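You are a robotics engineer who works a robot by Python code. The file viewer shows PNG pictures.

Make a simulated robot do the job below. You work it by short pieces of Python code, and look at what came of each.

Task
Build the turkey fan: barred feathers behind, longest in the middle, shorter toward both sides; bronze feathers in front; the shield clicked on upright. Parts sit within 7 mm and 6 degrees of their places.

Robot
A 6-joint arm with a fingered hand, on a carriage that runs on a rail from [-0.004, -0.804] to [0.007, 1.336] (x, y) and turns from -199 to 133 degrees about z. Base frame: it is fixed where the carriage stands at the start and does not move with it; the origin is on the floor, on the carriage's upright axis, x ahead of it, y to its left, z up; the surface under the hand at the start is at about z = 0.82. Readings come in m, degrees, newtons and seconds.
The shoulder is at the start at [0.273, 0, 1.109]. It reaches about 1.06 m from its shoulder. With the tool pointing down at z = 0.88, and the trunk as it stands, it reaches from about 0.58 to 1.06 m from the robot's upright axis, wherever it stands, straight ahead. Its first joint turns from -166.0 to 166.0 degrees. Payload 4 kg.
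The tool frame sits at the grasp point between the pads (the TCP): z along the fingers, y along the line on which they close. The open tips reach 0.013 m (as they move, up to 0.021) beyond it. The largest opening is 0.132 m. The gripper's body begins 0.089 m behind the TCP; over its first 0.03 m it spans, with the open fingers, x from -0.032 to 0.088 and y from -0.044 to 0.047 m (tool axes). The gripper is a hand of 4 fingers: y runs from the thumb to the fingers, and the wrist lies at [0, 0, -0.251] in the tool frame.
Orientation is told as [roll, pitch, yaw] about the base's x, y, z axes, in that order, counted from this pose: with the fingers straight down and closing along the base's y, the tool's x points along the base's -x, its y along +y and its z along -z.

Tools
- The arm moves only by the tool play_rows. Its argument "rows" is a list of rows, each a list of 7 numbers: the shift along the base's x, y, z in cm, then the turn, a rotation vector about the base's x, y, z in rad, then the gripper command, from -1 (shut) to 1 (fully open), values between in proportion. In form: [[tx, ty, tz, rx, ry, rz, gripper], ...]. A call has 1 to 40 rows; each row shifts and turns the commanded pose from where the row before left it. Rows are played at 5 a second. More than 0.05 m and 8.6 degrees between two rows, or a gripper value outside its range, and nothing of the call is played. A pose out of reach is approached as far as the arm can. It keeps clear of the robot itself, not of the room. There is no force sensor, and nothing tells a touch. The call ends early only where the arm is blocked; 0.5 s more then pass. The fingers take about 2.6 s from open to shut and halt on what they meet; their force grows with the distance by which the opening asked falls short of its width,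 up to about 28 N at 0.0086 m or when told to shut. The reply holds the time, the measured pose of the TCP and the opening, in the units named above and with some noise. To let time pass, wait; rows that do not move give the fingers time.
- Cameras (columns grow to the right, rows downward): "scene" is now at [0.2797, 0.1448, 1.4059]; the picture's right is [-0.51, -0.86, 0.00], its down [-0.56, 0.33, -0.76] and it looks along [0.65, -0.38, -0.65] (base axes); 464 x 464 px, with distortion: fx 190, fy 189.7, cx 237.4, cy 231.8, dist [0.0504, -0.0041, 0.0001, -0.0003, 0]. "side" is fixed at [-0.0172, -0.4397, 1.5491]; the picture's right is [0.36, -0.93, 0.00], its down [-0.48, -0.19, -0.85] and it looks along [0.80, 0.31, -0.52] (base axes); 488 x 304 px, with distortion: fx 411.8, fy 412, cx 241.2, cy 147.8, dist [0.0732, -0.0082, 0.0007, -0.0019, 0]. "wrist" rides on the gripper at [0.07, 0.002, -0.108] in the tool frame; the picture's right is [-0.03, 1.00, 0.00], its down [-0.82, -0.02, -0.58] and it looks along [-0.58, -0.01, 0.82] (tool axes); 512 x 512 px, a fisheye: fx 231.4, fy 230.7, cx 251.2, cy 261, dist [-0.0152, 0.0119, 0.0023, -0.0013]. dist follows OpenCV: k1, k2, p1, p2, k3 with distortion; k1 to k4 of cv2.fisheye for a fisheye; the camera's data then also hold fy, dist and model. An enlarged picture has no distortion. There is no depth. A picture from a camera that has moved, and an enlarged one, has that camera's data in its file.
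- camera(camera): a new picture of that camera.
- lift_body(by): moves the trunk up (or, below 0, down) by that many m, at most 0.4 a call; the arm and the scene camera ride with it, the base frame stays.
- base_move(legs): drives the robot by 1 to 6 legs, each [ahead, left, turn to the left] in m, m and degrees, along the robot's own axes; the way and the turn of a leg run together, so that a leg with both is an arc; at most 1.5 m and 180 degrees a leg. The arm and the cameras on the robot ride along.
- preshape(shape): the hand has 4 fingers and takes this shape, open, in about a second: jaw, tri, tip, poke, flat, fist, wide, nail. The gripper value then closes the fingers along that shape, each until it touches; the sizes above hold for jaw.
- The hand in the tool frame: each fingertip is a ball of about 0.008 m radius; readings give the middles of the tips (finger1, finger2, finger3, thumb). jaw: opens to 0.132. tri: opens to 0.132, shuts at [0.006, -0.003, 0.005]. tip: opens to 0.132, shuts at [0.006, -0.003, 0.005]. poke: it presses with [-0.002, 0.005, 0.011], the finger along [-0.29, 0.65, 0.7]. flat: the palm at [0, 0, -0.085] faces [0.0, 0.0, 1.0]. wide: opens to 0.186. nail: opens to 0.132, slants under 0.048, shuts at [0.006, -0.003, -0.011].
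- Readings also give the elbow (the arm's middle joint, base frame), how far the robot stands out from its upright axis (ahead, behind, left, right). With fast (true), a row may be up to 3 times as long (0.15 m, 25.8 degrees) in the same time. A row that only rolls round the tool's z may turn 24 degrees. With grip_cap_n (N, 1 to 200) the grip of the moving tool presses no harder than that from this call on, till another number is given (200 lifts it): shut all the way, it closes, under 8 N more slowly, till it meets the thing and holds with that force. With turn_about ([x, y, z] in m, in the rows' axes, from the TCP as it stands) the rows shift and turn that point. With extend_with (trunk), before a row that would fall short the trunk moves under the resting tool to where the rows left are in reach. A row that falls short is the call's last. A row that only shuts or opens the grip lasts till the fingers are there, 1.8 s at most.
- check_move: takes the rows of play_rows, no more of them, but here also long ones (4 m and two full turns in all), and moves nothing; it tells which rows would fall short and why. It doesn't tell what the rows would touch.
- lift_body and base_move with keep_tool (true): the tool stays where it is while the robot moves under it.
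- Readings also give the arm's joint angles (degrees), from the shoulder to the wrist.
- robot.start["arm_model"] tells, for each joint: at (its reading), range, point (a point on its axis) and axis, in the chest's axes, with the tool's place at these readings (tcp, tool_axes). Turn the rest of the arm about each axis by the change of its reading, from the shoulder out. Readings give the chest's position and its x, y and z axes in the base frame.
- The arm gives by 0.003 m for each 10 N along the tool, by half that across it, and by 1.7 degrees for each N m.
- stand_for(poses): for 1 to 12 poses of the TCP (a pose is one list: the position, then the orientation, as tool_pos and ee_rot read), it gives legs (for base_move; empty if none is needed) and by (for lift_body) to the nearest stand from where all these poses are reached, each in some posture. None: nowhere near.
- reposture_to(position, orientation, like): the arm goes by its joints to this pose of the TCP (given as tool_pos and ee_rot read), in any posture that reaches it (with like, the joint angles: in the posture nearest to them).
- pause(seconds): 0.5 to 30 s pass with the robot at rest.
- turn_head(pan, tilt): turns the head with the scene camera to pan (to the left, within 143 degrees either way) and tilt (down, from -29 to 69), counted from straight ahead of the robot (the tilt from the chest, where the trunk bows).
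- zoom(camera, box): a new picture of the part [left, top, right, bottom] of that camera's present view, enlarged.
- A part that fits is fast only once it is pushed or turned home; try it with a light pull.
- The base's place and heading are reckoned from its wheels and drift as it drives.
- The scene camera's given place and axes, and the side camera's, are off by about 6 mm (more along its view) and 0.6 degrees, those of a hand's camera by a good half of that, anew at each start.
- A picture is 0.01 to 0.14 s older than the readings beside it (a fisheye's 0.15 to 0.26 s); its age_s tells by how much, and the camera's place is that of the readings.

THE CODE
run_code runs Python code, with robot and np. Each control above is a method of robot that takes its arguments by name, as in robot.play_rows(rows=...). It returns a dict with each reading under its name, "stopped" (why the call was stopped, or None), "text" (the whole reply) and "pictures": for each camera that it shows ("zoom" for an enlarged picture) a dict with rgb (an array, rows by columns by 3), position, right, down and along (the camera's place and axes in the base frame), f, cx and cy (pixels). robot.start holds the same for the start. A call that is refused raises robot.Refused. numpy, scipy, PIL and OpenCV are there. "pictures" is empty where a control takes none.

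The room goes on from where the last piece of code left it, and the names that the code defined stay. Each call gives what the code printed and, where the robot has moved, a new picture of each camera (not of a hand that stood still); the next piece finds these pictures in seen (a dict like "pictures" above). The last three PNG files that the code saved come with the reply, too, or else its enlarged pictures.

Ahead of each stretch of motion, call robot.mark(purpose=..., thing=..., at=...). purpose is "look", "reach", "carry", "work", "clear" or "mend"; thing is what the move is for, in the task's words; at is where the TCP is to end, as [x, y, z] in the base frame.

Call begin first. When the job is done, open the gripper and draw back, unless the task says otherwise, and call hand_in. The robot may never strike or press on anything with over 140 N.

Request:
begin()

```text
The code runs in /workdir/runs/start0.
time: 0.0
tool_pos: [0.6281, -0.4068, 1.2366]
ee_rot: [-0.1, -0.1, -0.1]
width: 0.1318
shape: jaw
fingertips: [[0.019, 0.0741, 0.0049], [-0.0181, 0.0743, 0.0046], [-0.0181, -0.0739, 0.0054], [0.0172, -0.0737, 0.0052]]
joint angles: [48.8, 17.0, 0.0, 81.5, 0.0, 81.5, -138.8]
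elbow: [0.3791, -0.1238, 1.505]
trunk travel left (down, up): [-0.425, 0.203]
robot x, y, heading: [0.0001, -0.0016, 0.1]
stands out: [0.683, 0.3, 1.567, 1.035]
chest position: [0.2724, 0.0001, 1.1096]
chest axes: [[1.0, 0.0, 0.0], [0.0, 1.0, 0.0], [0.0, 0.0, 1.0]]
head pan, tilt: [-30.5, 40.6]
at 0 s; pictures: scene, wrist, side
```

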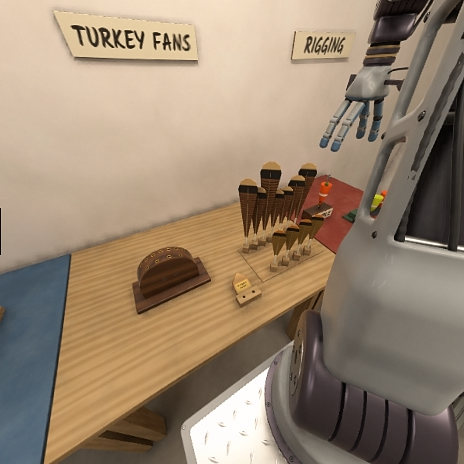

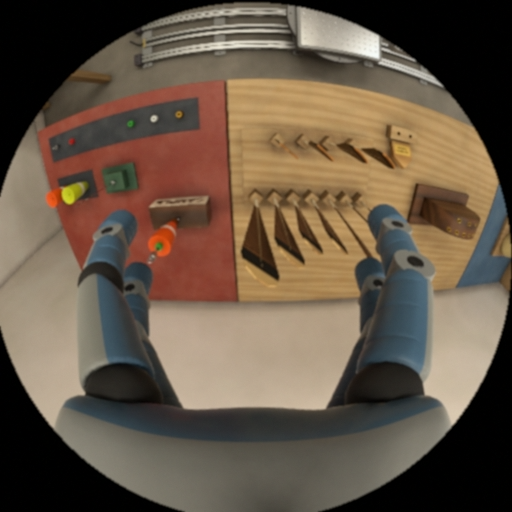

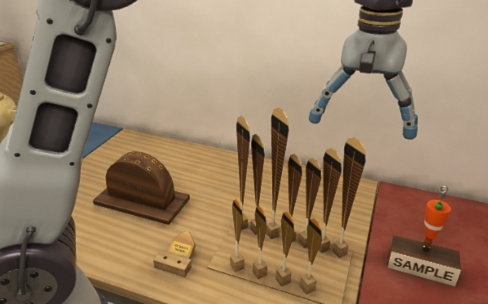

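```python
from PIL import Image
import json
print(robot.start.keys())
print({k:v for k,v in robot.start.items() if k not in ('pictures','text')})
for k,p in robot.start['pictures'].items():
    print(k,{a:b for a,b in p.items() if a!='rgb'})
Z={}
def zoom(cam,box,name):
    r=robot.zoom(camera=cam,box=box)
    p=r['pictures']['zoom']
    Z[name]=p
    Image.fromarray(p['rgb']).save(name+'.png')
    print(name,p['rgb'].shape,{a:b for a,b in p.items() if a!='rgb'})
    return p
zoom('scene',[120,225,220,325],'sc_base')
zoom('side',[85,130,200,245],'sd_base')
zoom('side',[190,95,400,304],'sd_feath')
```

```text
dict_keys(['stopped', 'text', 'time', 'tool_pos', 'ee_rot', 'width', 'shape', 'fingertips', 'joint angles', 'elbow', 'trunk travel left (down, up)', 'robot x, y, heading', 'stands out', 'chest position', 'chest axes', 'head pan, tilt', 'pictures', 'arm_model'])
{'stopped': None, 'time': 0.0, 'tool_pos': [0.6281, -0.4068, 1.2366], 'ee_rot': [-0.1, -0.1, -0.1], 'width': 0.1318, 'shape': 'jaw', 'fingertips': [[0.019, 0.0741, 0.0049], [-0.0181, 0.0743, 0.0046], [-0.0181, -0.0739, 0.0054], [0.0172, -0.0737, 0.0052]], 'joint angles': [48.8, 17.0, 0.0, 81.5, 0.0, 81.5, -138.8], 'elbow': [0.3791, -0.1238, 1.505], 'trunk travel left (down, up)': [-0.425, 0.203], 'robot x, y, heading': [0.0001, -0.0016, 0.1], 'stands out': [0.683, 0.3, 1.567, 1.035], 'chest position': [0.2724, 0.0001, 1.1096], 'chest axes': [[1.0, 0.0, 0.0], [0.0, 1.0, 0.0], [0.0, 0.0, 1.0]], 'head pan, tilt': [-30.5, 40.6], 'arm_model': {'at': [48.81, 16.98, 0.0, 81.51, 0.0, 81.51, -138.81], 'range': [[-164.0, 164.0], [-84.0, 118.0], [0.0, 0.0], [2.0, 147.0], [-164.0, 164.0], [-115.0, 115.0], [-172.0, 172.0]], 'point': [[0.0, 0.0, -0.1625], [0.0, 0.0, 0.0], [0.0245, -0.028, 0.1217], [0.1068, -0.122, 0.3938],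 [0.189, -0.216, 0.4157], [0.3556, -0.4063, 0.3779], [0.3556, -0.4063, 0.3079]], 'axis': [[0.0, 0.0, -1.0], [0.7526, 0.6585, 0.0], [0.0, 0.0, 0.0], [0.7526, 0.6585, 0.0], [0.6513, -0.7443, -0.1476], [0.7525, 0.6585, -0.0001], [0.0, -0.0001, -1.0]], 'slides': [False, False, False, False, False, False, False], 'tcp': [0.3556, -0.4063, 0.1266], 'tool_axes': [[-1.0, 0.0, 0.0], [0.0, 1.0, -0.0001], [0.0, -0.0001, -1.0]]}}
scene {'position': array([0.2797, 0.1448, 1.4059]), 'right': array([-0.5071, -0.8619,  0.    ]), 'down': array([-0.5611,  0.3301, -0.7591]), 'along': array([ 0.6543, -0.3849, -0.651 ]), 'f': 190.0, 'cx': 237.4, 'cy': 231.8, 'fy': 189.7, 'dist': array([ 0.0504, -0.0041,  0.0001, -0.0003,  0.    ]), 'model': 'radial', 'age_s': 0.027}
wrist {'position': array([ 0.5582, -0.4051,  1.3435]), 'right': array([2.410e-02, 9.997e-01, 1.000e-04]), 'down': array([ 0.8157, -0.0198,  0.5781]), 'along': array([ 0.578 , -0.0138, -0.8159]), 'f': 231.4, 'cx': 251.2, 'cy': 261.0, 'fy': 230.7, 'dist': array([-0.0152,  0.0119,  0.0023, -0.0013]), 'model': 'fisheye', 'age_s': 0.219}
side {'position': array([-0.0172, -0.4397,  1.5491]), 'right': array([ 0.3606, -0.9327,  0.    ]), 'down': array([-0.4837, -0.187 , -0.855 ]), 'along': array([ 0.7975,  0.3083, -0.5186]), 'f': 411.8, 'cx': 241.2, 'cy': 147.8, 'fy': 412.0, 'dist': array([ 0.0732, -0.0082,  0.0007, -0.0019,  0.    ]), 'model': 'radial', 'age_s': 0.065}
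sc_base (464, 464, 3) {'position': array([0.2797, 0.1448, 1.4059]), 'right': array([-0.5071, -0.8619,  0.    ]), 'down': array([-0.5611,  0.3301, -0.7591]), 'along': array([ 0.6543, -0.3849, -0.651 ]), 'f': 889.7, 'cx': 542.1, 'cy': 31.9, 'age_s': 0.027}
sd_base (308, 488, 3) {'position': array([-0.0172, -0.4397,  1.5491]), 'right': array([ 0.3606, -0.9327,  0.    ]), 'down': array([-0.4837, -0.187 , -0.855 ]), 'along': array([ 0.7975,  0.3083, -0.5186]), 'f': 1109.6, 'cx': 506.8, 'cy': 47.8, 'age_s': 0.065}
sd_feath (308, 488, 3) {'position': array([-0.0172, -0.4397,  1.5491]), 'right': array([ 0.3606, -0.9327,  0.    ]), 'down': array([-0.4837, -0.187 , -0.855 ]), 'along': array([ 0.7975,  0.3083, -0.5186]), 'f': 613.0, 'cx': 164.8, 'cy': 78.3, 'age_s': 0.065}
at 0 s; pictures: sc_base.png, sd_base.png, sd_feath.png
```

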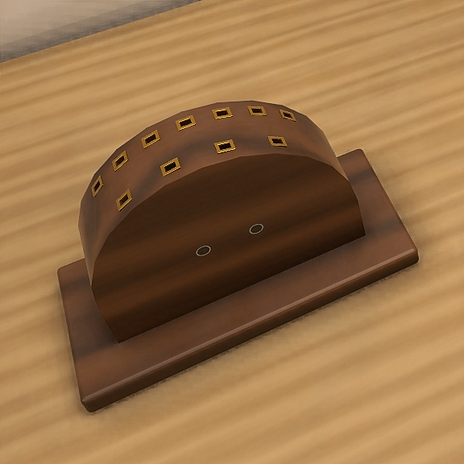

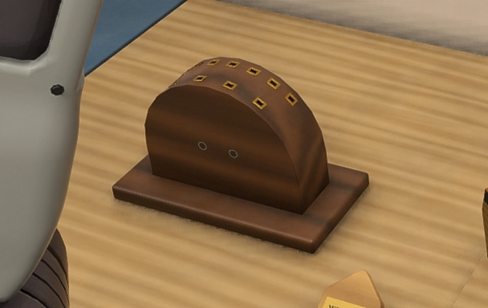

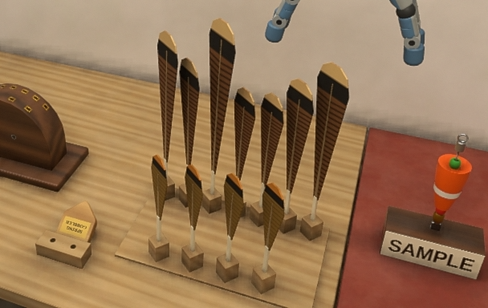

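```python
zoom('scene',[220,260,280,320],'sc_shield')
zoom('side',[135,220,215,285],'sd_shield')
zoom('wrist',[370,110,450,190],'wr_shield')
```

```text
sc_shield (464, 464, 3) {'position': array([0.2797, 0.1448, 1.4059]), 'right': array([-0.5071, -0.8619,  0.    ]), 'down': array([-0.5611,  0.3301, -0.7591]), 'along': array([ 0.6543, -0.3849, -0.651 ]), 'f': 1472.9, 'cx': 134.5, 'cy': -215.9, 'age_s': 0.027}
sd_shield (308, 488, 3) {'position': array([-0.0172, -0.4397,  1.5491]), 'right': array([ 0.3606, -0.9327,  0.    ]), 'down': array([-0.4837, -0.187 , -0.855 ]), 'along': array([ 0.7975,  0.3083, -0.5186]), 'f': 1971.4, 'cx': 558.0, 'cy': -342.5, 'age_s': 0.065}
wr_shield (512, 512, 3) {'position': array([ 0.5582, -0.4051,  1.3435]), 'right': array([2.410e-02, 9.997e-01, 1.000e-04]), 'down': array([ 0.8157, -0.0198,  0.5781]), 'along': array([ 0.578 , -0.0138, -0.8159]), 'f': 567.7, 'cx': -334.0, 'cy': 678.0, 'age_s': 0.219}
at 0 s; pictures: sc_shield.png, sd_shield.png, wr_shield.png
```

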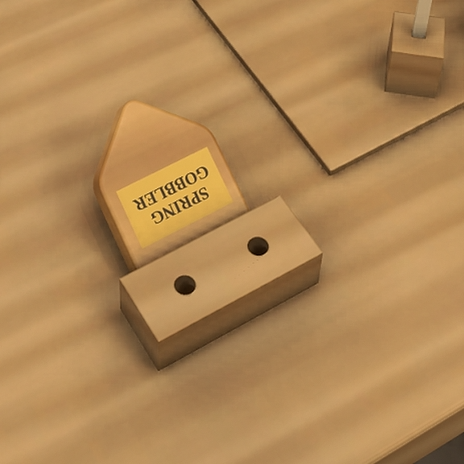

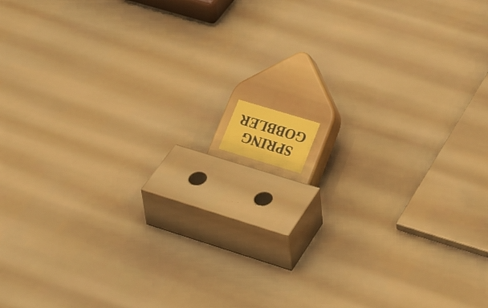

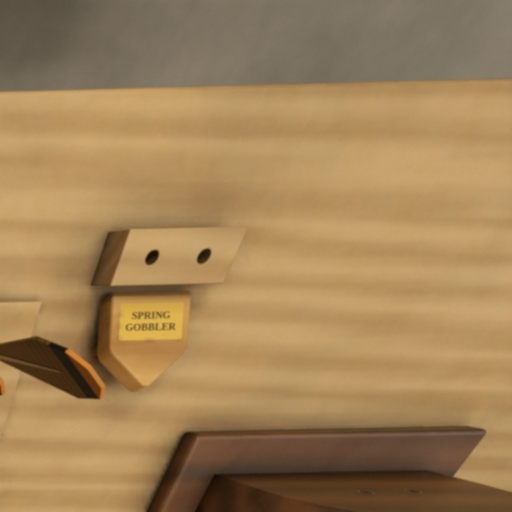

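```python
zoom('scene',[225,155,345,285],'sc_feath')
zoom('side',[215,190,365,300],'sd_hold')
zoom('wrist',[230,120,400,290],'wr_feath')
```

```text
sc_feath (464, 464, 3) {'position': array([0.2797, 0.1448, 1.4059]), 'right': array([-0.5071, -0.8619,  0.    ]), 'down': array([-0.5611,  0.3301, -0.7591]), 'along': array([ 0.6543, -0.3849, -0.651 ]), 'f': 681.7, 'cx': 63.9, 'cy': 273.6, 'age_s': 0.027}
sd_hold (308, 488, 3) {'position': array([-0.0172, -0.4397,  1.5491]), 'right': array([ 0.3606, -0.9327,  0.    ]), 'down': array([-0.4837, -0.187 , -0.855 ]), 'along': array([ 0.7975,  0.3083, -0.5186]), 'f': 1169.3, 'cx': 106.2, 'cy': -119.0, 'age_s': 0.065}
wr_feath (512, 512, 3) {'position': array([ 0.5582, -0.4051,  1.3435]), 'right': array([2.410e-02, 9.997e-01, 1.000e-04]), 'down': array([ 0.8157, -0.0198,  0.5781]), 'along': array([ 0.578 , -0.0138, -0.8159]), 'f': 510.9, 'cx': 54.1, 'cy': 435.4, 'age_s': 0.219}
at 0 s; pictures: sc_feath.png, sd_hold.png, wr_feath.png
```

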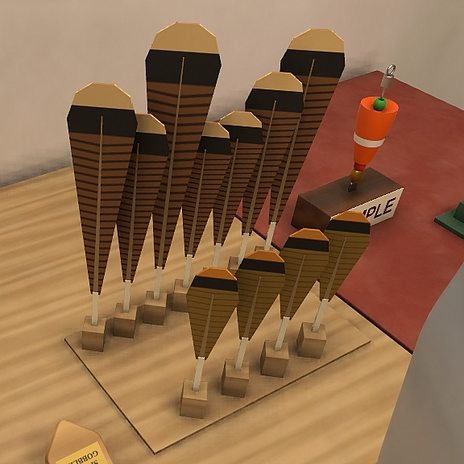

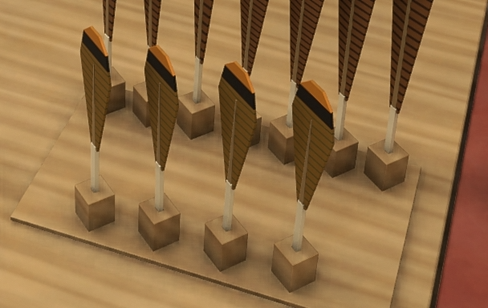

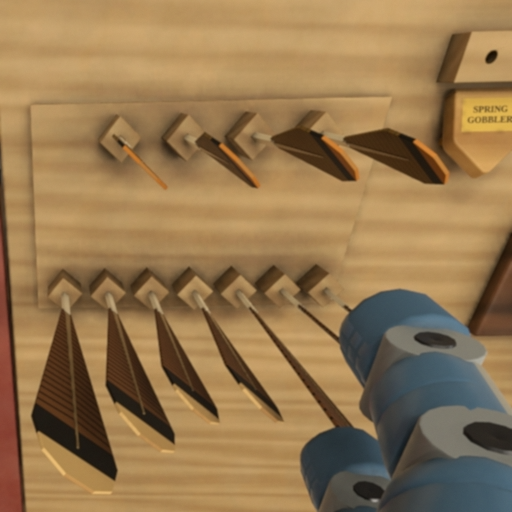

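```python
import cv2
from scipy.spatial.transform import Rotation as Rot
from scipy.optimize import least_squares
np.set_printoptions(precision=4,suppress=True,linewidth=150)
def Rcam(p): return np.stack([p['right'],p['down'],p['along']],1)
def ray(p,u,v):
    if 'dist' in p and p.get('model'):
        K=np.array([[p['f'],0,p['cx']],[0,p['fy'],p['cy']],[0,0,1.]])
        pt=np.array([[[u,v]]],float)
        if p['model']=='fisheye': x,y=cv2.fisheye.undistortPoints(pt,K,np.array(p['dist'],float))[0,0]
        else: x,y=cv2.undistortPoints(pt,K,np.array(p['dist'],float))[0,0]
    else: x,y=(u-p['cx'])/p['f'],(v-p['cy'])/p['f']
    d=Rcam(p)@np.array([x,y,1.]); return np.array(p['position'],float),d/np.linalg.norm(d)
def proj(p,X):
    X=np.atleast_2d(np.array(X,float)); c=(X-p['position'])@Rcam(p)
    if 'dist' in p and p.get('model'):
        K=np.array([[p['f'],0,p['cx']],[0,p['fy'],p['cy']],[0,0,1.]])
        if p['model']=='fisheye':
            r=np.hypot(c[:,0],c[:,1]); th=np.arctan2(r,c[:,2]); k=p['dist']
            td=th*(1+k[0]*th**2+k[1]*th**4+k[2]*th**6+k[3]*th**8)
            return np.stack([p['cx']+p['f']*td*c[:,0]/r,p['cy']+p['fy']*td*c[:,1]/r],1)
        return cv2.projectPoints(c,np.zeros(3),np.zeros(3),K,np.array(p['dist'],float))[0][:,0]
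    return np.stack([p['cx']+p['f']*c[:,0]/c[:,2],p['cy']+p['f']*c[:,1]/c[:,2]],1)
def onz(p,u,v,z):
    o,d=ray(p,u,v); return o+d*(z-o[2])/d[2]
def tri(*obs):
    A=np.zeros((3,3));b=np.zeros(3);rs=[]
    for n,u,v in obs:
        o,d=ray(Z[n] if isinstance(n,str) else n,u,v);M=np.eye(3)-np.outer(d,d);A+=M;b+=M@o;rs.append((o,M))
    X=np.linalg.solve(A,b)
    return X,np.array([np.linalg.norm(M@(X-o)) for o,M in rs])*1000
print('hole L',tri(('sc_shield',185,285),('sd_shield',197.5,178),('wr_shield',204,256)))
print('hole R',tri(('sc_shield',258,246),('sd_shield',263,198.5),('wr_shield',152,257)))
print('label 1',tri(('sc_shield',116,192),('sd_shield',238,99),('wr_shield',181,339)))
print('label 2',tri(('sc_shield',207,147),('sd_shield',320,123),('wr_shield',119,340)))
print('label 3',tri(('sc_shield',232,199),('sd_shield',302,173),('wr_shield',120,303)))
print('label 4',tri(('sc_shield',141,249),('sd_shield',219,148),('wr_shield',185,302)))
print('tip',tri(('sc_shield',131,101),('sd_shield',303,53),('wr_shield',145,387)))
print('blk top FL',tri(('sc_shield',158,341),('sd_shield',142,189),('wr_shield',246,227)))
print('blk top FR',tri(('sc_shield',323,252),('sd_shield',290,235),('wr_shield',130,229)))
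print('blk bot FR',tri(('sc_shield',319,283),('sd_shield',292,270),('wr_shield',108,232)))
print('blk bot FL',tri(('sc_shield',160,370),('sd_shield',146,224)))
print('ring L',tri(('sc_base',203.5,251),('sd_base',202.5,146)))
print('ring R',tri(('sc_base',256,228.5),('sd_base',233,153.5)))
print('plinth FL',tri(('sc_base',83,402),('sd_base',112,186)))
print('plinth FR',tri(('sc_base',417,250),('sd_base',315,243)))
print('plinth BR',tri(('sc_base',361,149),('sd_base',368,174)))
```

```text
hole L (array([ 0.5521, -0.0363,  0.8531]), array([2.8263, 3.653 , 5.3894]))
hole R (array([ 0.5516, -0.0721,  0.8535]), array([3.0317, 3.6998, 5.421 ]))
label 1 (array([ 0.6011, -0.032 ,  0.8591]), array([2.6943, 4.121 , 5.2565]))
label 2 (array([ 0.6004, -0.0777,  0.8599]), array([2.9051, 4.1931, 5.4782]))
label 3 (array([ 0.5788, -0.078 ,  0.8469]), array([2.6124, 4.1644, 4.9093]))
label 4 (array([ 0.579 , -0.0315,  0.8464]), array([2.5741, 4.0492, 5.634 ]))
tip (array([ 0.6292, -0.0555,  0.8743]), array([3.2258, 5.1445, 5.9782]))
blk top FL (array([ 0.5372, -0.0147,  0.8517]), array([2.5438, 3.3022, 4.8857]))
blk top FR (array([ 0.5358, -0.0941,  0.8535]), array([3.1347, 3.3326, 5.5064]))
blk bot FR (array([ 0.5358, -0.0938,  0.83  ]), array([3.6133, 3.2837, 5.8359]))
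blk bot FL (array([ 0.5333, -0.0168,  0.8299]), array([1.5485, 1.5485]))
ring L (array([0.7044, 0.1602, 0.8993]), array([3.133, 3.133]))
ring R (array([0.7035, 0.1241, 0.9006]), array([3.2631, 3.2631]))
plinth FL (array([0.6766, 0.2606, 0.84  ]), array([2.2681, 2.2681]))
plinth FR (array([0.6734, 0.0224, 0.8416]), array([2.3055, 2.3055]))
plinth BR (array([0.7846, 0.0222, 0.846 ]), array([3.722, 3.722]))
at 0 s; pictures: none, as the robot has not moved
```

```python
zoom('scene',[132,236,204,308],'sc_base2')
zoom('side',[98,145,180,196],'sd_base2')
zoom('wrist',[405,172,490,257],'wr_base')
```

```text
sc_base2 (464, 464, 3) {'position': array([0.2797, 0.1448, 1.4059]), 'right': array([-0.5071, -0.8619,  0.    ]), 'down': array([-0.5611,  0.3301, -0.7591]), 'along': array([ 0.6543, -0.3849, -0.651 ]), 'f': 1233.2, 'cx': 676.2, 'cy': -26.8, 'age_s': 0.027}
sd_base2 (308, 488, 3) {'position': array([-0.0172, -0.4397,  1.5491]), 'right': array([ 0.3606, -0.9327,  0.    ]), 'down': array([-0.4837, -0.187 , -0.855 ]), 'along': array([ 0.7975,  0.3083, -0.5186]), 'f': 2490.2, 'cx': 856.6, 'cy': 17.6, 'age_s': 0.065}
wr_base (512, 512, 3) {'position': array([ 0.5582, -0.4051,  1.3435]), 'right': array([0.0241, 0.9997, 0.0001]), 'down': array([ 0.8157, -0.0198,  0.5781]), 'along': array([ 0.578 , -0.0138, -0.8159]), 'f': 483.8, 'cx': -381.7, 'cy': 427.8, 'age_s': 0.219}
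at 0 s; pictures: sc_base2.png, sd_base2.png, wr_base.png
```

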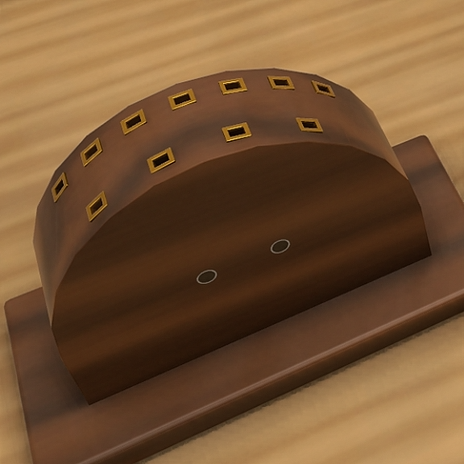

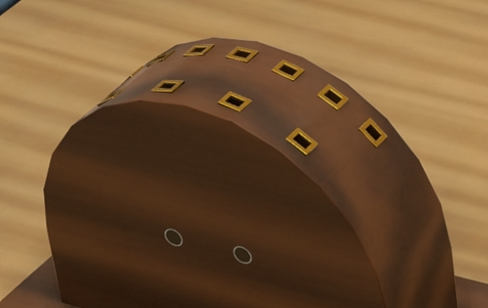

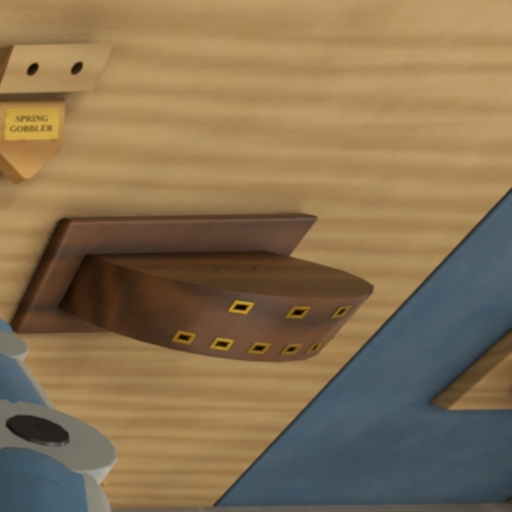

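```python
zoom('wrist',[380,120,425,175],'wr_shield2')
zoom('wrist',[245,125,330,210],'wr_hold')
zoom('scene',[236,215,314,293],'sc_hold')
```

```text
wr_shield2 (512, 512, 3) {'position': array([ 0.5582, -0.4051,  1.3435]), 'right': array([0.0241, 0.9997, 0.0001]), 'down': array([ 0.8157, -0.0198,  0.5781]), 'along': array([ 0.578 , -0.0138, -0.8159]), 'f': 1067.3, 'cx': -702.8, 'cy': 985.3, 'age_s': 0.219}
wr_hold (512, 512, 3) {'position': array([ 0.5582, -0.4051,  1.3435]), 'right': array([0.0241, 0.9997, 0.0001]), 'down': array([ 0.8157, -0.0198,  0.5781]), 'along': array([ 0.578 , -0.0138, -0.8159]), 'f': 1066.1, 'cx': 54.9, 'cy': 751.9, 'age_s': 0.219}
sc_hold (464, 464, 3) {'position': array([0.2797, 0.1448, 1.4059]), 'right': array([-0.5071, -0.8619,  0.    ]), 'down': array([-0.5611,  0.3301, -0.7591]), 'along': array([ 0.6543, -0.3849, -0.651 ]), 'f': 1132.5, 'cx': 9.6, 'cy': 100.2, 'age_s': 0.027}
at 0 s; pictures: wr_shield2.png, wr_hold.png, sc_hold.png
```

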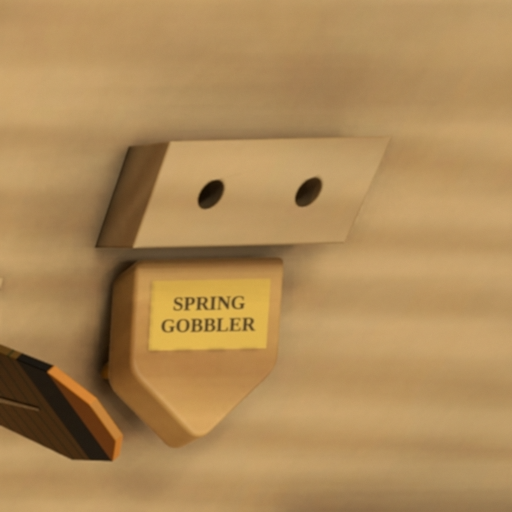

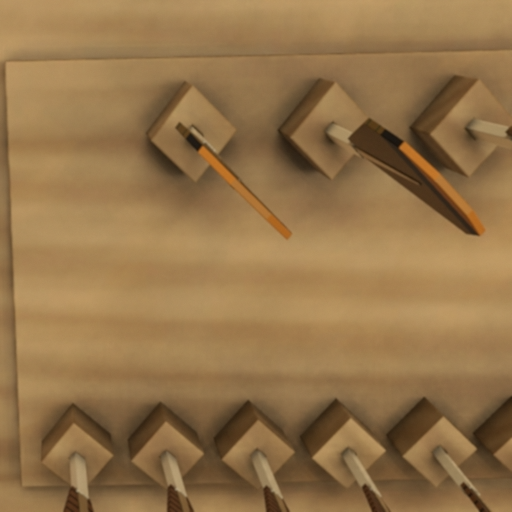

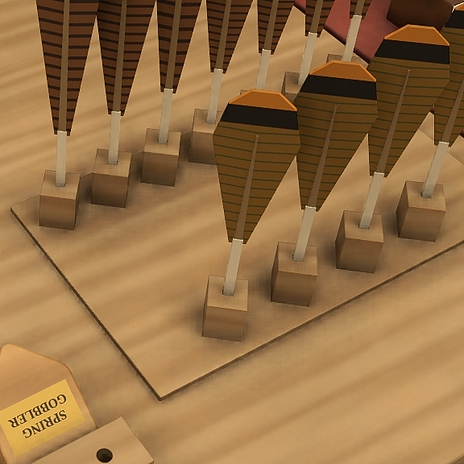

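```python
zoom('scene',[310,60,410,160],'sc_hand')
zoom('side',[295,20,435,145],'sd_hand')
zoom('side',[225,100,375,200],'sd_tops')
def Rtool(rpy): return Rot.from_euler('xyz',rpy,degrees=True).as_matrix()@np.diag([-1.,1,-1])
S=robot.start
tips=np.array(S['tool_pos'])+np.array(S['fingertips'])@Rtool(S['ee_rot']).T
print(tips); print(proj(Z['sc_hand'],tips)); print(proj(Z['sd_hand'],tips)); print(proj(S['pictures']['wrist'],tips))
```

```text
sc_hand (464, 464, 3) {'position': array([0.2797, 0.1448, 1.4059]), 'right': array([-0.5071, -0.8619,  0.    ]), 'down': array([-0.5611,  0.3301, -0.7591]), 'along': array([ 0.6543, -0.3849, -0.651 ]), 'f': 916.2, 'cx': -336.3, 'cy': 797.1, 'age_s': 0.027}
sd_hand (308, 488, 3) {'position': array([-0.0172, -0.4397,  1.5491]), 'right': array([ 0.3606, -0.9327,  0.    ]), 'down': array([-0.4837, -0.187 , -0.855 ]), 'along': array([ 0.7975,  0.3083, -0.5186]), 'f': 1023.1, 'cx': -60.3, 'cy': 315.2, 'age_s': 0.065}
sd_tops (308, 488, 3) {'position': array([-0.0172, -0.4397,  1.5491]), 'right': array([ 0.3606, -0.9327,  0.    ]), 'down': array([-0.4837, -0.187 , -0.855 ]), 'along': array([ 0.7975,  0.3083, -0.5186]), 'f': 1271.0, 'cx': 63.5, 'cy': 147.3, 'age_s': 0.065}
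[[ 0.6092 -0.3327  1.2315]
 [ 0.6463 -0.3325  1.2319]
 [ 0.6461 -0.4807  1.2314]
 [ 0.6108 -0.4805  1.2315]]
[[100.3179 421.6937]
 [ 48.5083 402.5454]
 [208.6259 365.9641]
 [259.2251 380.1367]]
[[124.6852 239.6257]
 [135.8474 216.9487]
 [356.4815 252.8808]
 [354.117  276.6871]]
[[376.8837 219.2539]
 [363.4945 269.912 ]
 [141.951  273.3773]
 [126.8854 226.9366]]
at 0 s; pictures: sc_hand.png, sd_hand.png, sd_tops.png
```

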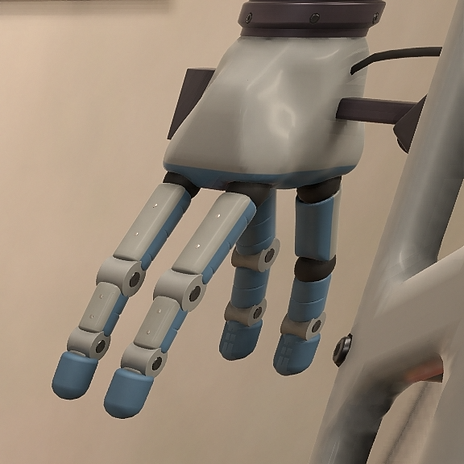

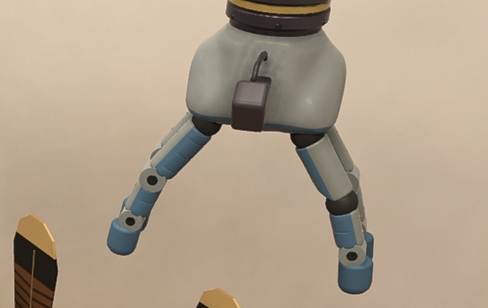

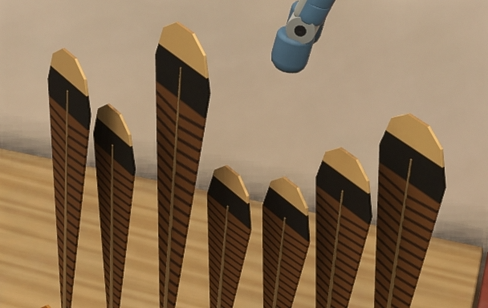

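```python
from scipy import ndimage as ndi
def show(img,name,box=None,s=2,pts=None,grid=None):
    im=img if isinstance(img,np.ndarray) else (Z[img]['rgb'] if isinstance(img,str) else img['rgb'])
    if box is None: box=[0,0,im.shape[1],im.shape[0]]
    box=[int(max(0,box[0])),int(max(0,box[1])),int(min(im.shape[1],box[2])),int(min(im.shape[0],box[3]))]
    c=np.ascontiguousarray(im[box[1]:box[3],box[0]:box[2]])
    c=cv2.resize(c,None,fx=s,fy=s,interpolation=cv2.INTER_CUBIC)
    T=lambda u,v:(int(round((u-box[0]+.5)*s-.5)),int(round((v-box[1]+.5)*s-.5)))
    if grid:
        for u in range((box[0]//grid+1)*grid,box[2],grid):
            x,_=T(u,0); cv2.line(c,(x,0),(x,8),(0,255,255),1); cv2.putText(c,str(u),(x-12,20),0,0.38,(0,255,255),1)
            for v in range((box[1]//grid+1)*grid,box[3],grid): cv2.circle(c,T(u,v),1,(0,255,255),-1)
        for v in range((box[1]//grid+1)*grid,box[3],grid):
            _,y=T(0,v); cv2.line(c,(0,y),(8,y),(0,255,255),1); cv2.putText(c,str(v),(10,y+4),0,0.38,(0,255,255),1)
    if pts is not None:
        for u,v in pts:
            if np.isfinite(u) and abs(u)<1e4 and abs(v)<1e4: cv2.drawMarker(c,T(u,v),(0,255,0),cv2.MARKER_CROSS,7,1)
    if name: Image.fromarray(c).save(name+'.png')
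    return c
def rim_center(im,u,v,r=22):
    s=4; x0=int(max(0,u-r));y0=int(max(0,v-r))
    c=cv2.resize(im[y0:int(v+r),x0:int(u+r)].astype(np.float32),None,fx=s,fy=s,interpolation=cv2.INTER_CUBIC)
    g=c[...,1]-c[...,2]
    lo=np.median(g); hi=np.percentile(g,97)
    m=g>(lo+hi)/2*0.9
    m=ndi.binary_closing(m,iterations=2)
    L,n=ndi.label(m); best=None
    for i in range(1,n+1):
        yy,xx=np.nonzero(L==i)
        if len(xx)<60: continue
        h=cv2.convexHull(np.stack([xx,yy],1).astype(np.int32)); M=cv2.moments(h)
        if M['m00']<1: continue
        cx,cy=(M['m10']/M['m00']+.5)/s-.5+x0,(M['m01']/M['m00']+.5)/s-.5+y0
        d=np.hypot(cx-u,cy-v)
        if best is None or d<best[0]: best=(d,cx,cy)
    return np.array(best[1:])
OBS=[]  # (image, id, u, v, sigma)
guess={'sc_base2':{'B0':(59,186),'B1':(92,152),'B2':(133,122),'B3':(181,99),'B4':(232,86),'B5':(281,82),'B6':(323,89),'F0':(96,205),'F1':(161,160),'F2':(236,131),'F3':(309,125)},
'sd_base2':{'B2':(199,50),'B3':(242,54),'B4':(288,70),'B5':(333,97),'B6':(373,132),'F1':(168,86),'F2':(235,101),'F3':(302,141)},
'wr_base':{'B6':(184,338),'B5':(222,344),'B4':(259,348),'B3':(291,350),'F3':(241,307),'F2':(298,312),'F1':(341,312)}}
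for n,g in guess.items():
    P=[]
    for k,(u,v) in g.items():
        c=rim_center(Z[n]['rgb'],u,v,r=20 if n!='wr_base' else 15); P.append(c); print(n,k,c,c-(u,v))
    show(n,n+'_m',pts=P,s=2)
```

```text
sc_base2 B0 [ 59.4073 186.5451] [0.4073 0.5451]
sc_base2 B1 [ 91.0044 151.7776] [-0.9956 -0.2224]
sc_base2 B2 [132.9831 121.5677] [-0.0169 -0.4323]
sc_base2 B3 [181.6005  99.0272] [0.6005 0.0272]
sc_base2 B4 [232.3086  85.7895] [ 0.3086 -0.2105]
sc_base2 B5 [280.4377  82.3523] [-0.5623  0.3523]
sc_base2 B6 [322.2363  88.5746] [-0.7637 -0.4254]
sc_base2 F0 [ 96.3435 205.6409] [0.3435 0.6409]
sc_base2 F1 [160.4354 160.1193] [-0.5646  0.1193]
sc_base2 F2 [236.2308 131.7569] [0.2308 0.7569]
sc_base2 F3 [308.6944 124.3681] [-0.3056 -0.6319]
sd_base2 B2 [198.193  49.976] [-0.807 -0.024]
sd_base2 B3 [241.5933  53.9953] [-0.4067 -0.0047]
sd_base2 B4 [287.4452  69.8868] [-0.5548 -0.1132]
sd_base2 B5 [332.196  96.713] [-0.804 -0.287]
sd_base2 B6 [372.4948 132.0687] [-0.5052  0.0687]
sd_base2 F1 [167.154   85.9239] [-0.846  -0.0761]
sd_base2 F2 [234.1508 101.263 ] [-0.8492  0.263 ]
sd_base2 F3 [301.2885 140.9421] [-0.7115 -0.0579]
wr_base B6 [183.7254 336.9621] [-0.2746 -1.0379]
wr_base B5 [221.5621 343.5708] [-0.4379 -0.4292]
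wr_base B4 [258.5468 347.7091] [-0.4532 -0.2909]
wr_base B3 [290.5461 348.8669] [-0.4539 -1.1331]
wr_base F3 [240.5538 306.7912] [-0.4462 -0.2088]
wr_base F2 [297.7154 311.7856] [-0.2846 -0.2144]
wr_base F1 [340.5638 311.2934] [-0.4362 -0.7066]
at 0 s; pictures: sc_base2_m.png, sd_base2_m.png, wr_base_m.png
```

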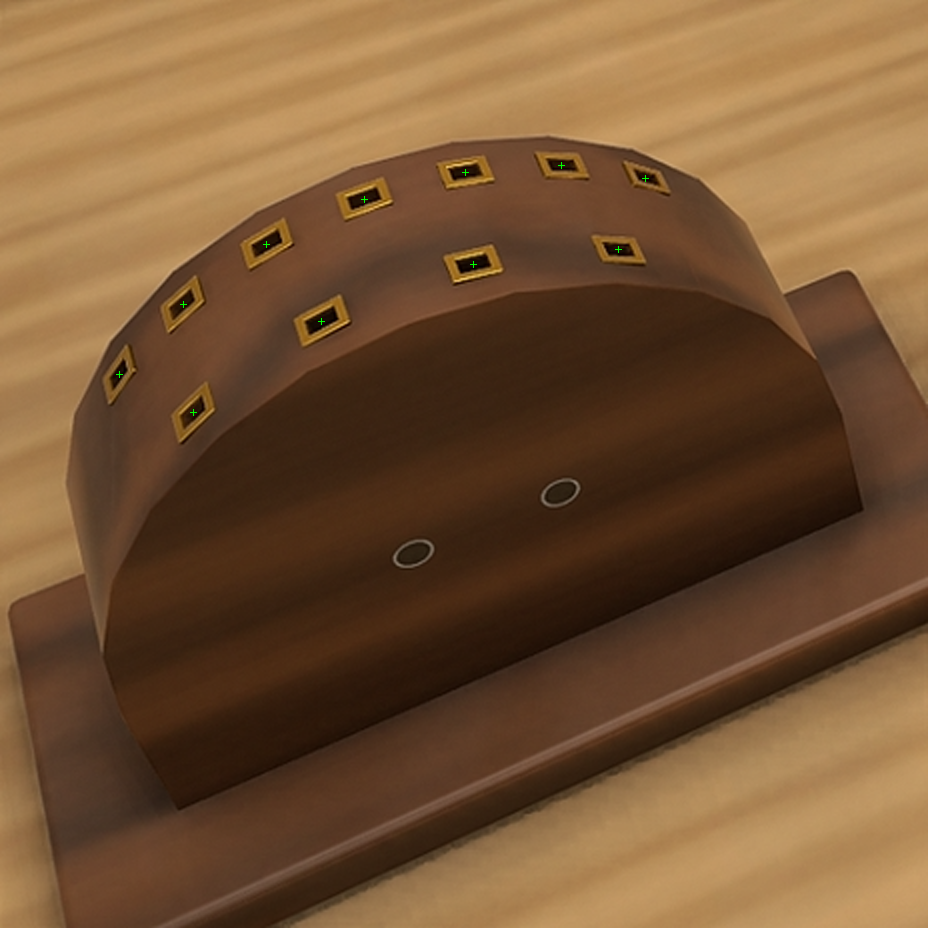

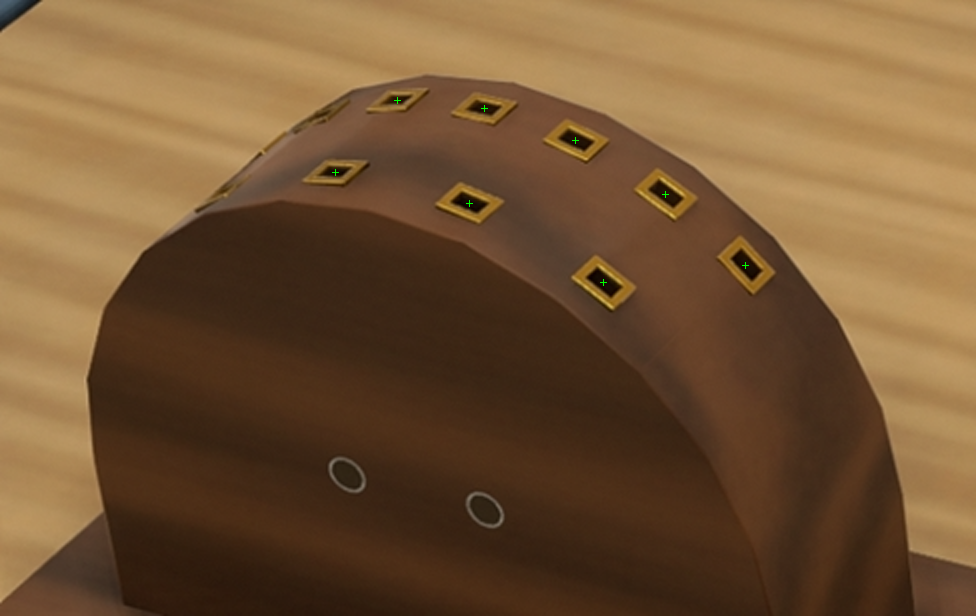

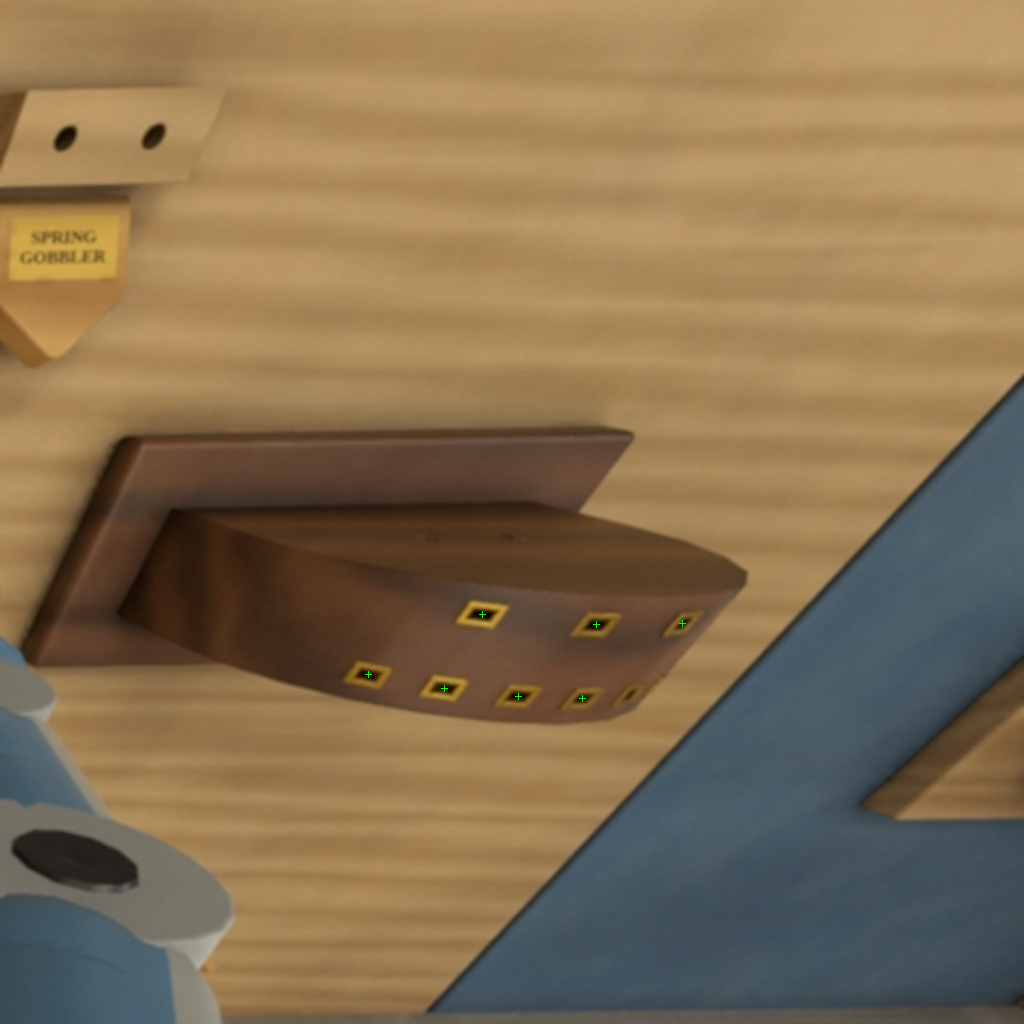

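```python
zoom('scene',[234,154,322,242],'sc_tops')
zoom('side',[226,102,308,180],'sd_topsL')
zoom('side',[280,130,375,190],'sd_topsR')
show('sc_tops','sc_tops',s=2,grid=40);show('sd_topsL','sd_topsL',s=2,grid=40);show('sd_topsR','sd_topsR',s=2,grid=40)
```

```text
sc_tops (464, 464, 3) {'position': array([0.2797, 0.1448, 1.4059]), 'right': array([-0.5071, -0.8619,  0.    ]), 'down': array([-0.5611,  0.3301, -0.7591]), 'along': array([ 0.6543, -0.3849, -0.651 ]), 'f': 1007.1, 'cx': 18.8, 'cy': 409.7, 'age_s': 0.027}
sd_topsL (308, 488, 3) {'position': array([-0.0172, -0.4397,  1.5491]), 'right': array([ 0.3606, -0.9327,  0.    ]), 'down': array([-0.4837, -0.187 , -0.855 ]), 'along': array([ 0.7975,  0.3083, -0.5186]), 'f': 1630.1, 'cx': 141.9, 'cy': 180.8, 'age_s': 0.065}
sd_topsR (308, 488, 3) {'position': array([-0.0172, -0.4397,  1.5491]), 'right': array([ 0.3606, -0.9327,  0.    ]), 'down': array([-0.4837, -0.187 , -0.855 ]), 'along': array([ 0.7975,  0.3083, -0.5186]), 'f': 2118.3, 'cx': -198.2, 'cy': 91.4, 'age_s': 0.065}
at 0 s; pictures: sc_tops.png, sd_topsL.png, sd_topsR.png
```

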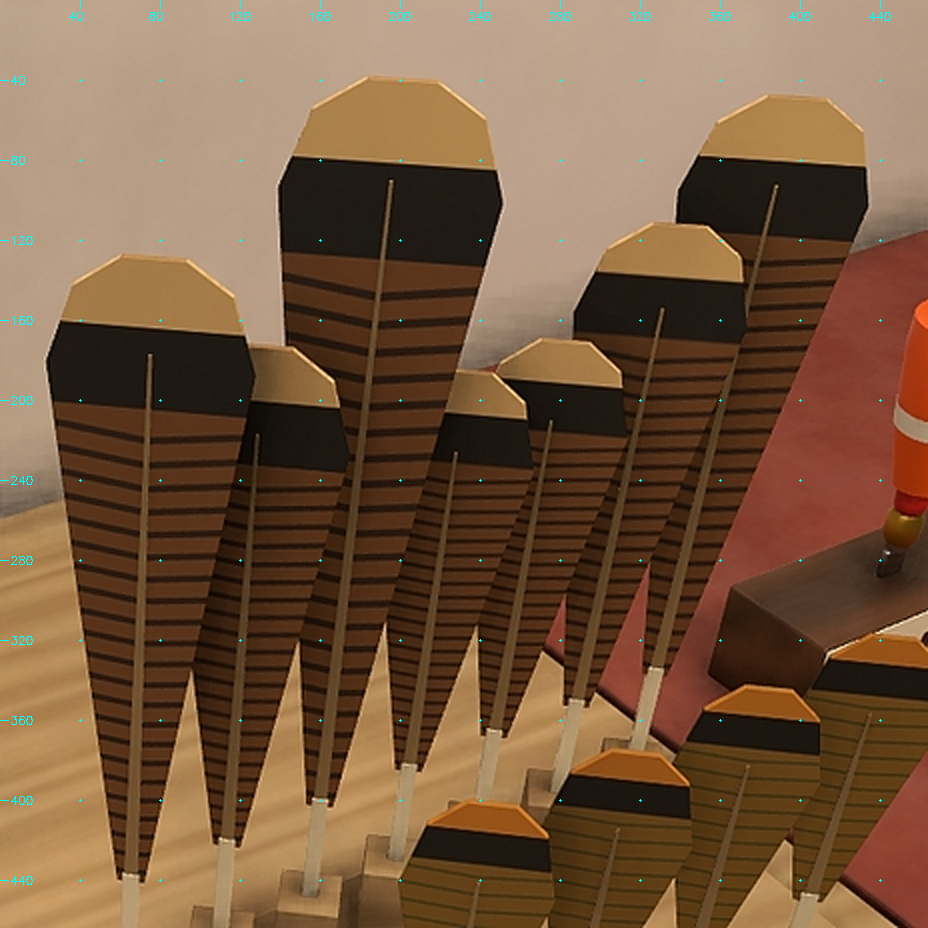

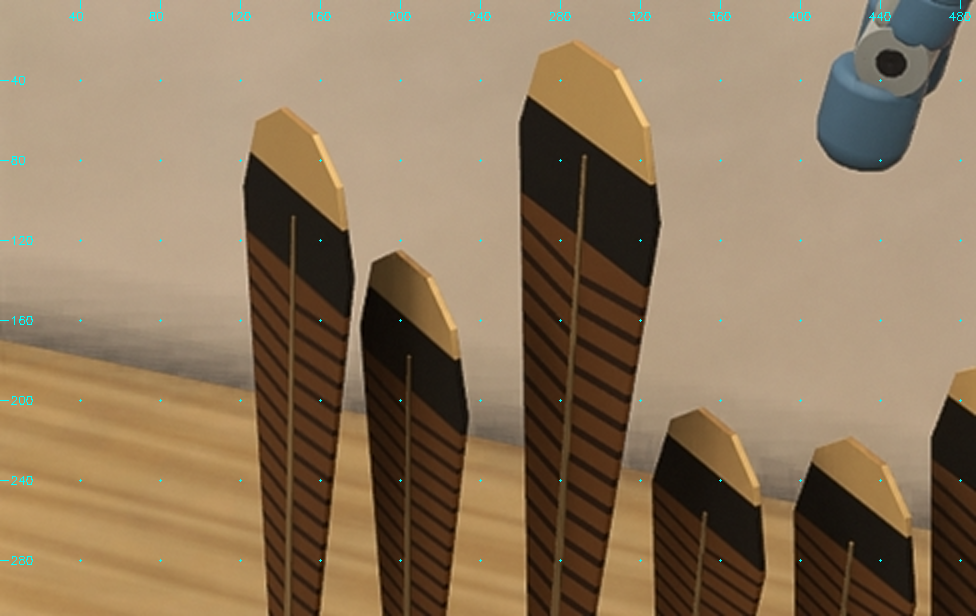

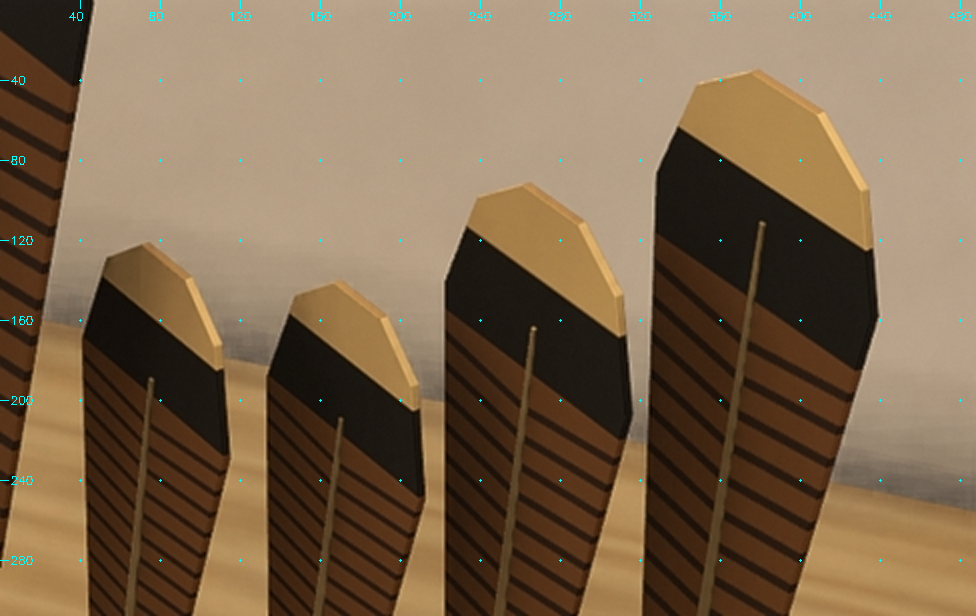

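```python
zoom('side',[222,192,330,294],'sd_hold2')
show('sc_hold','sc_hold_g',s=2,grid=40);show('sd_hold','sd_hold_g',s=2,grid=40);show('wr_feath','wr_feath_g',s=2,grid=40)
```

```text
sd_hold2 (308, 488, 3) {'position': array([-0.0172, -0.4397,  1.5491]), 'right': array([ 0.3606, -0.9327,  0.    ]), 'down': array([-0.4837, -0.187 , -0.855 ]), 'along': array([ 0.7975,  0.3083, -0.5186]), 'f': 1260.8, 'cx': 137.8, 'cy': -134.8, 'age_s': 0.065}
at 0 s; pictures: sc_hold_g.png, sd_hold_g.png, wr_feath_g.png
```

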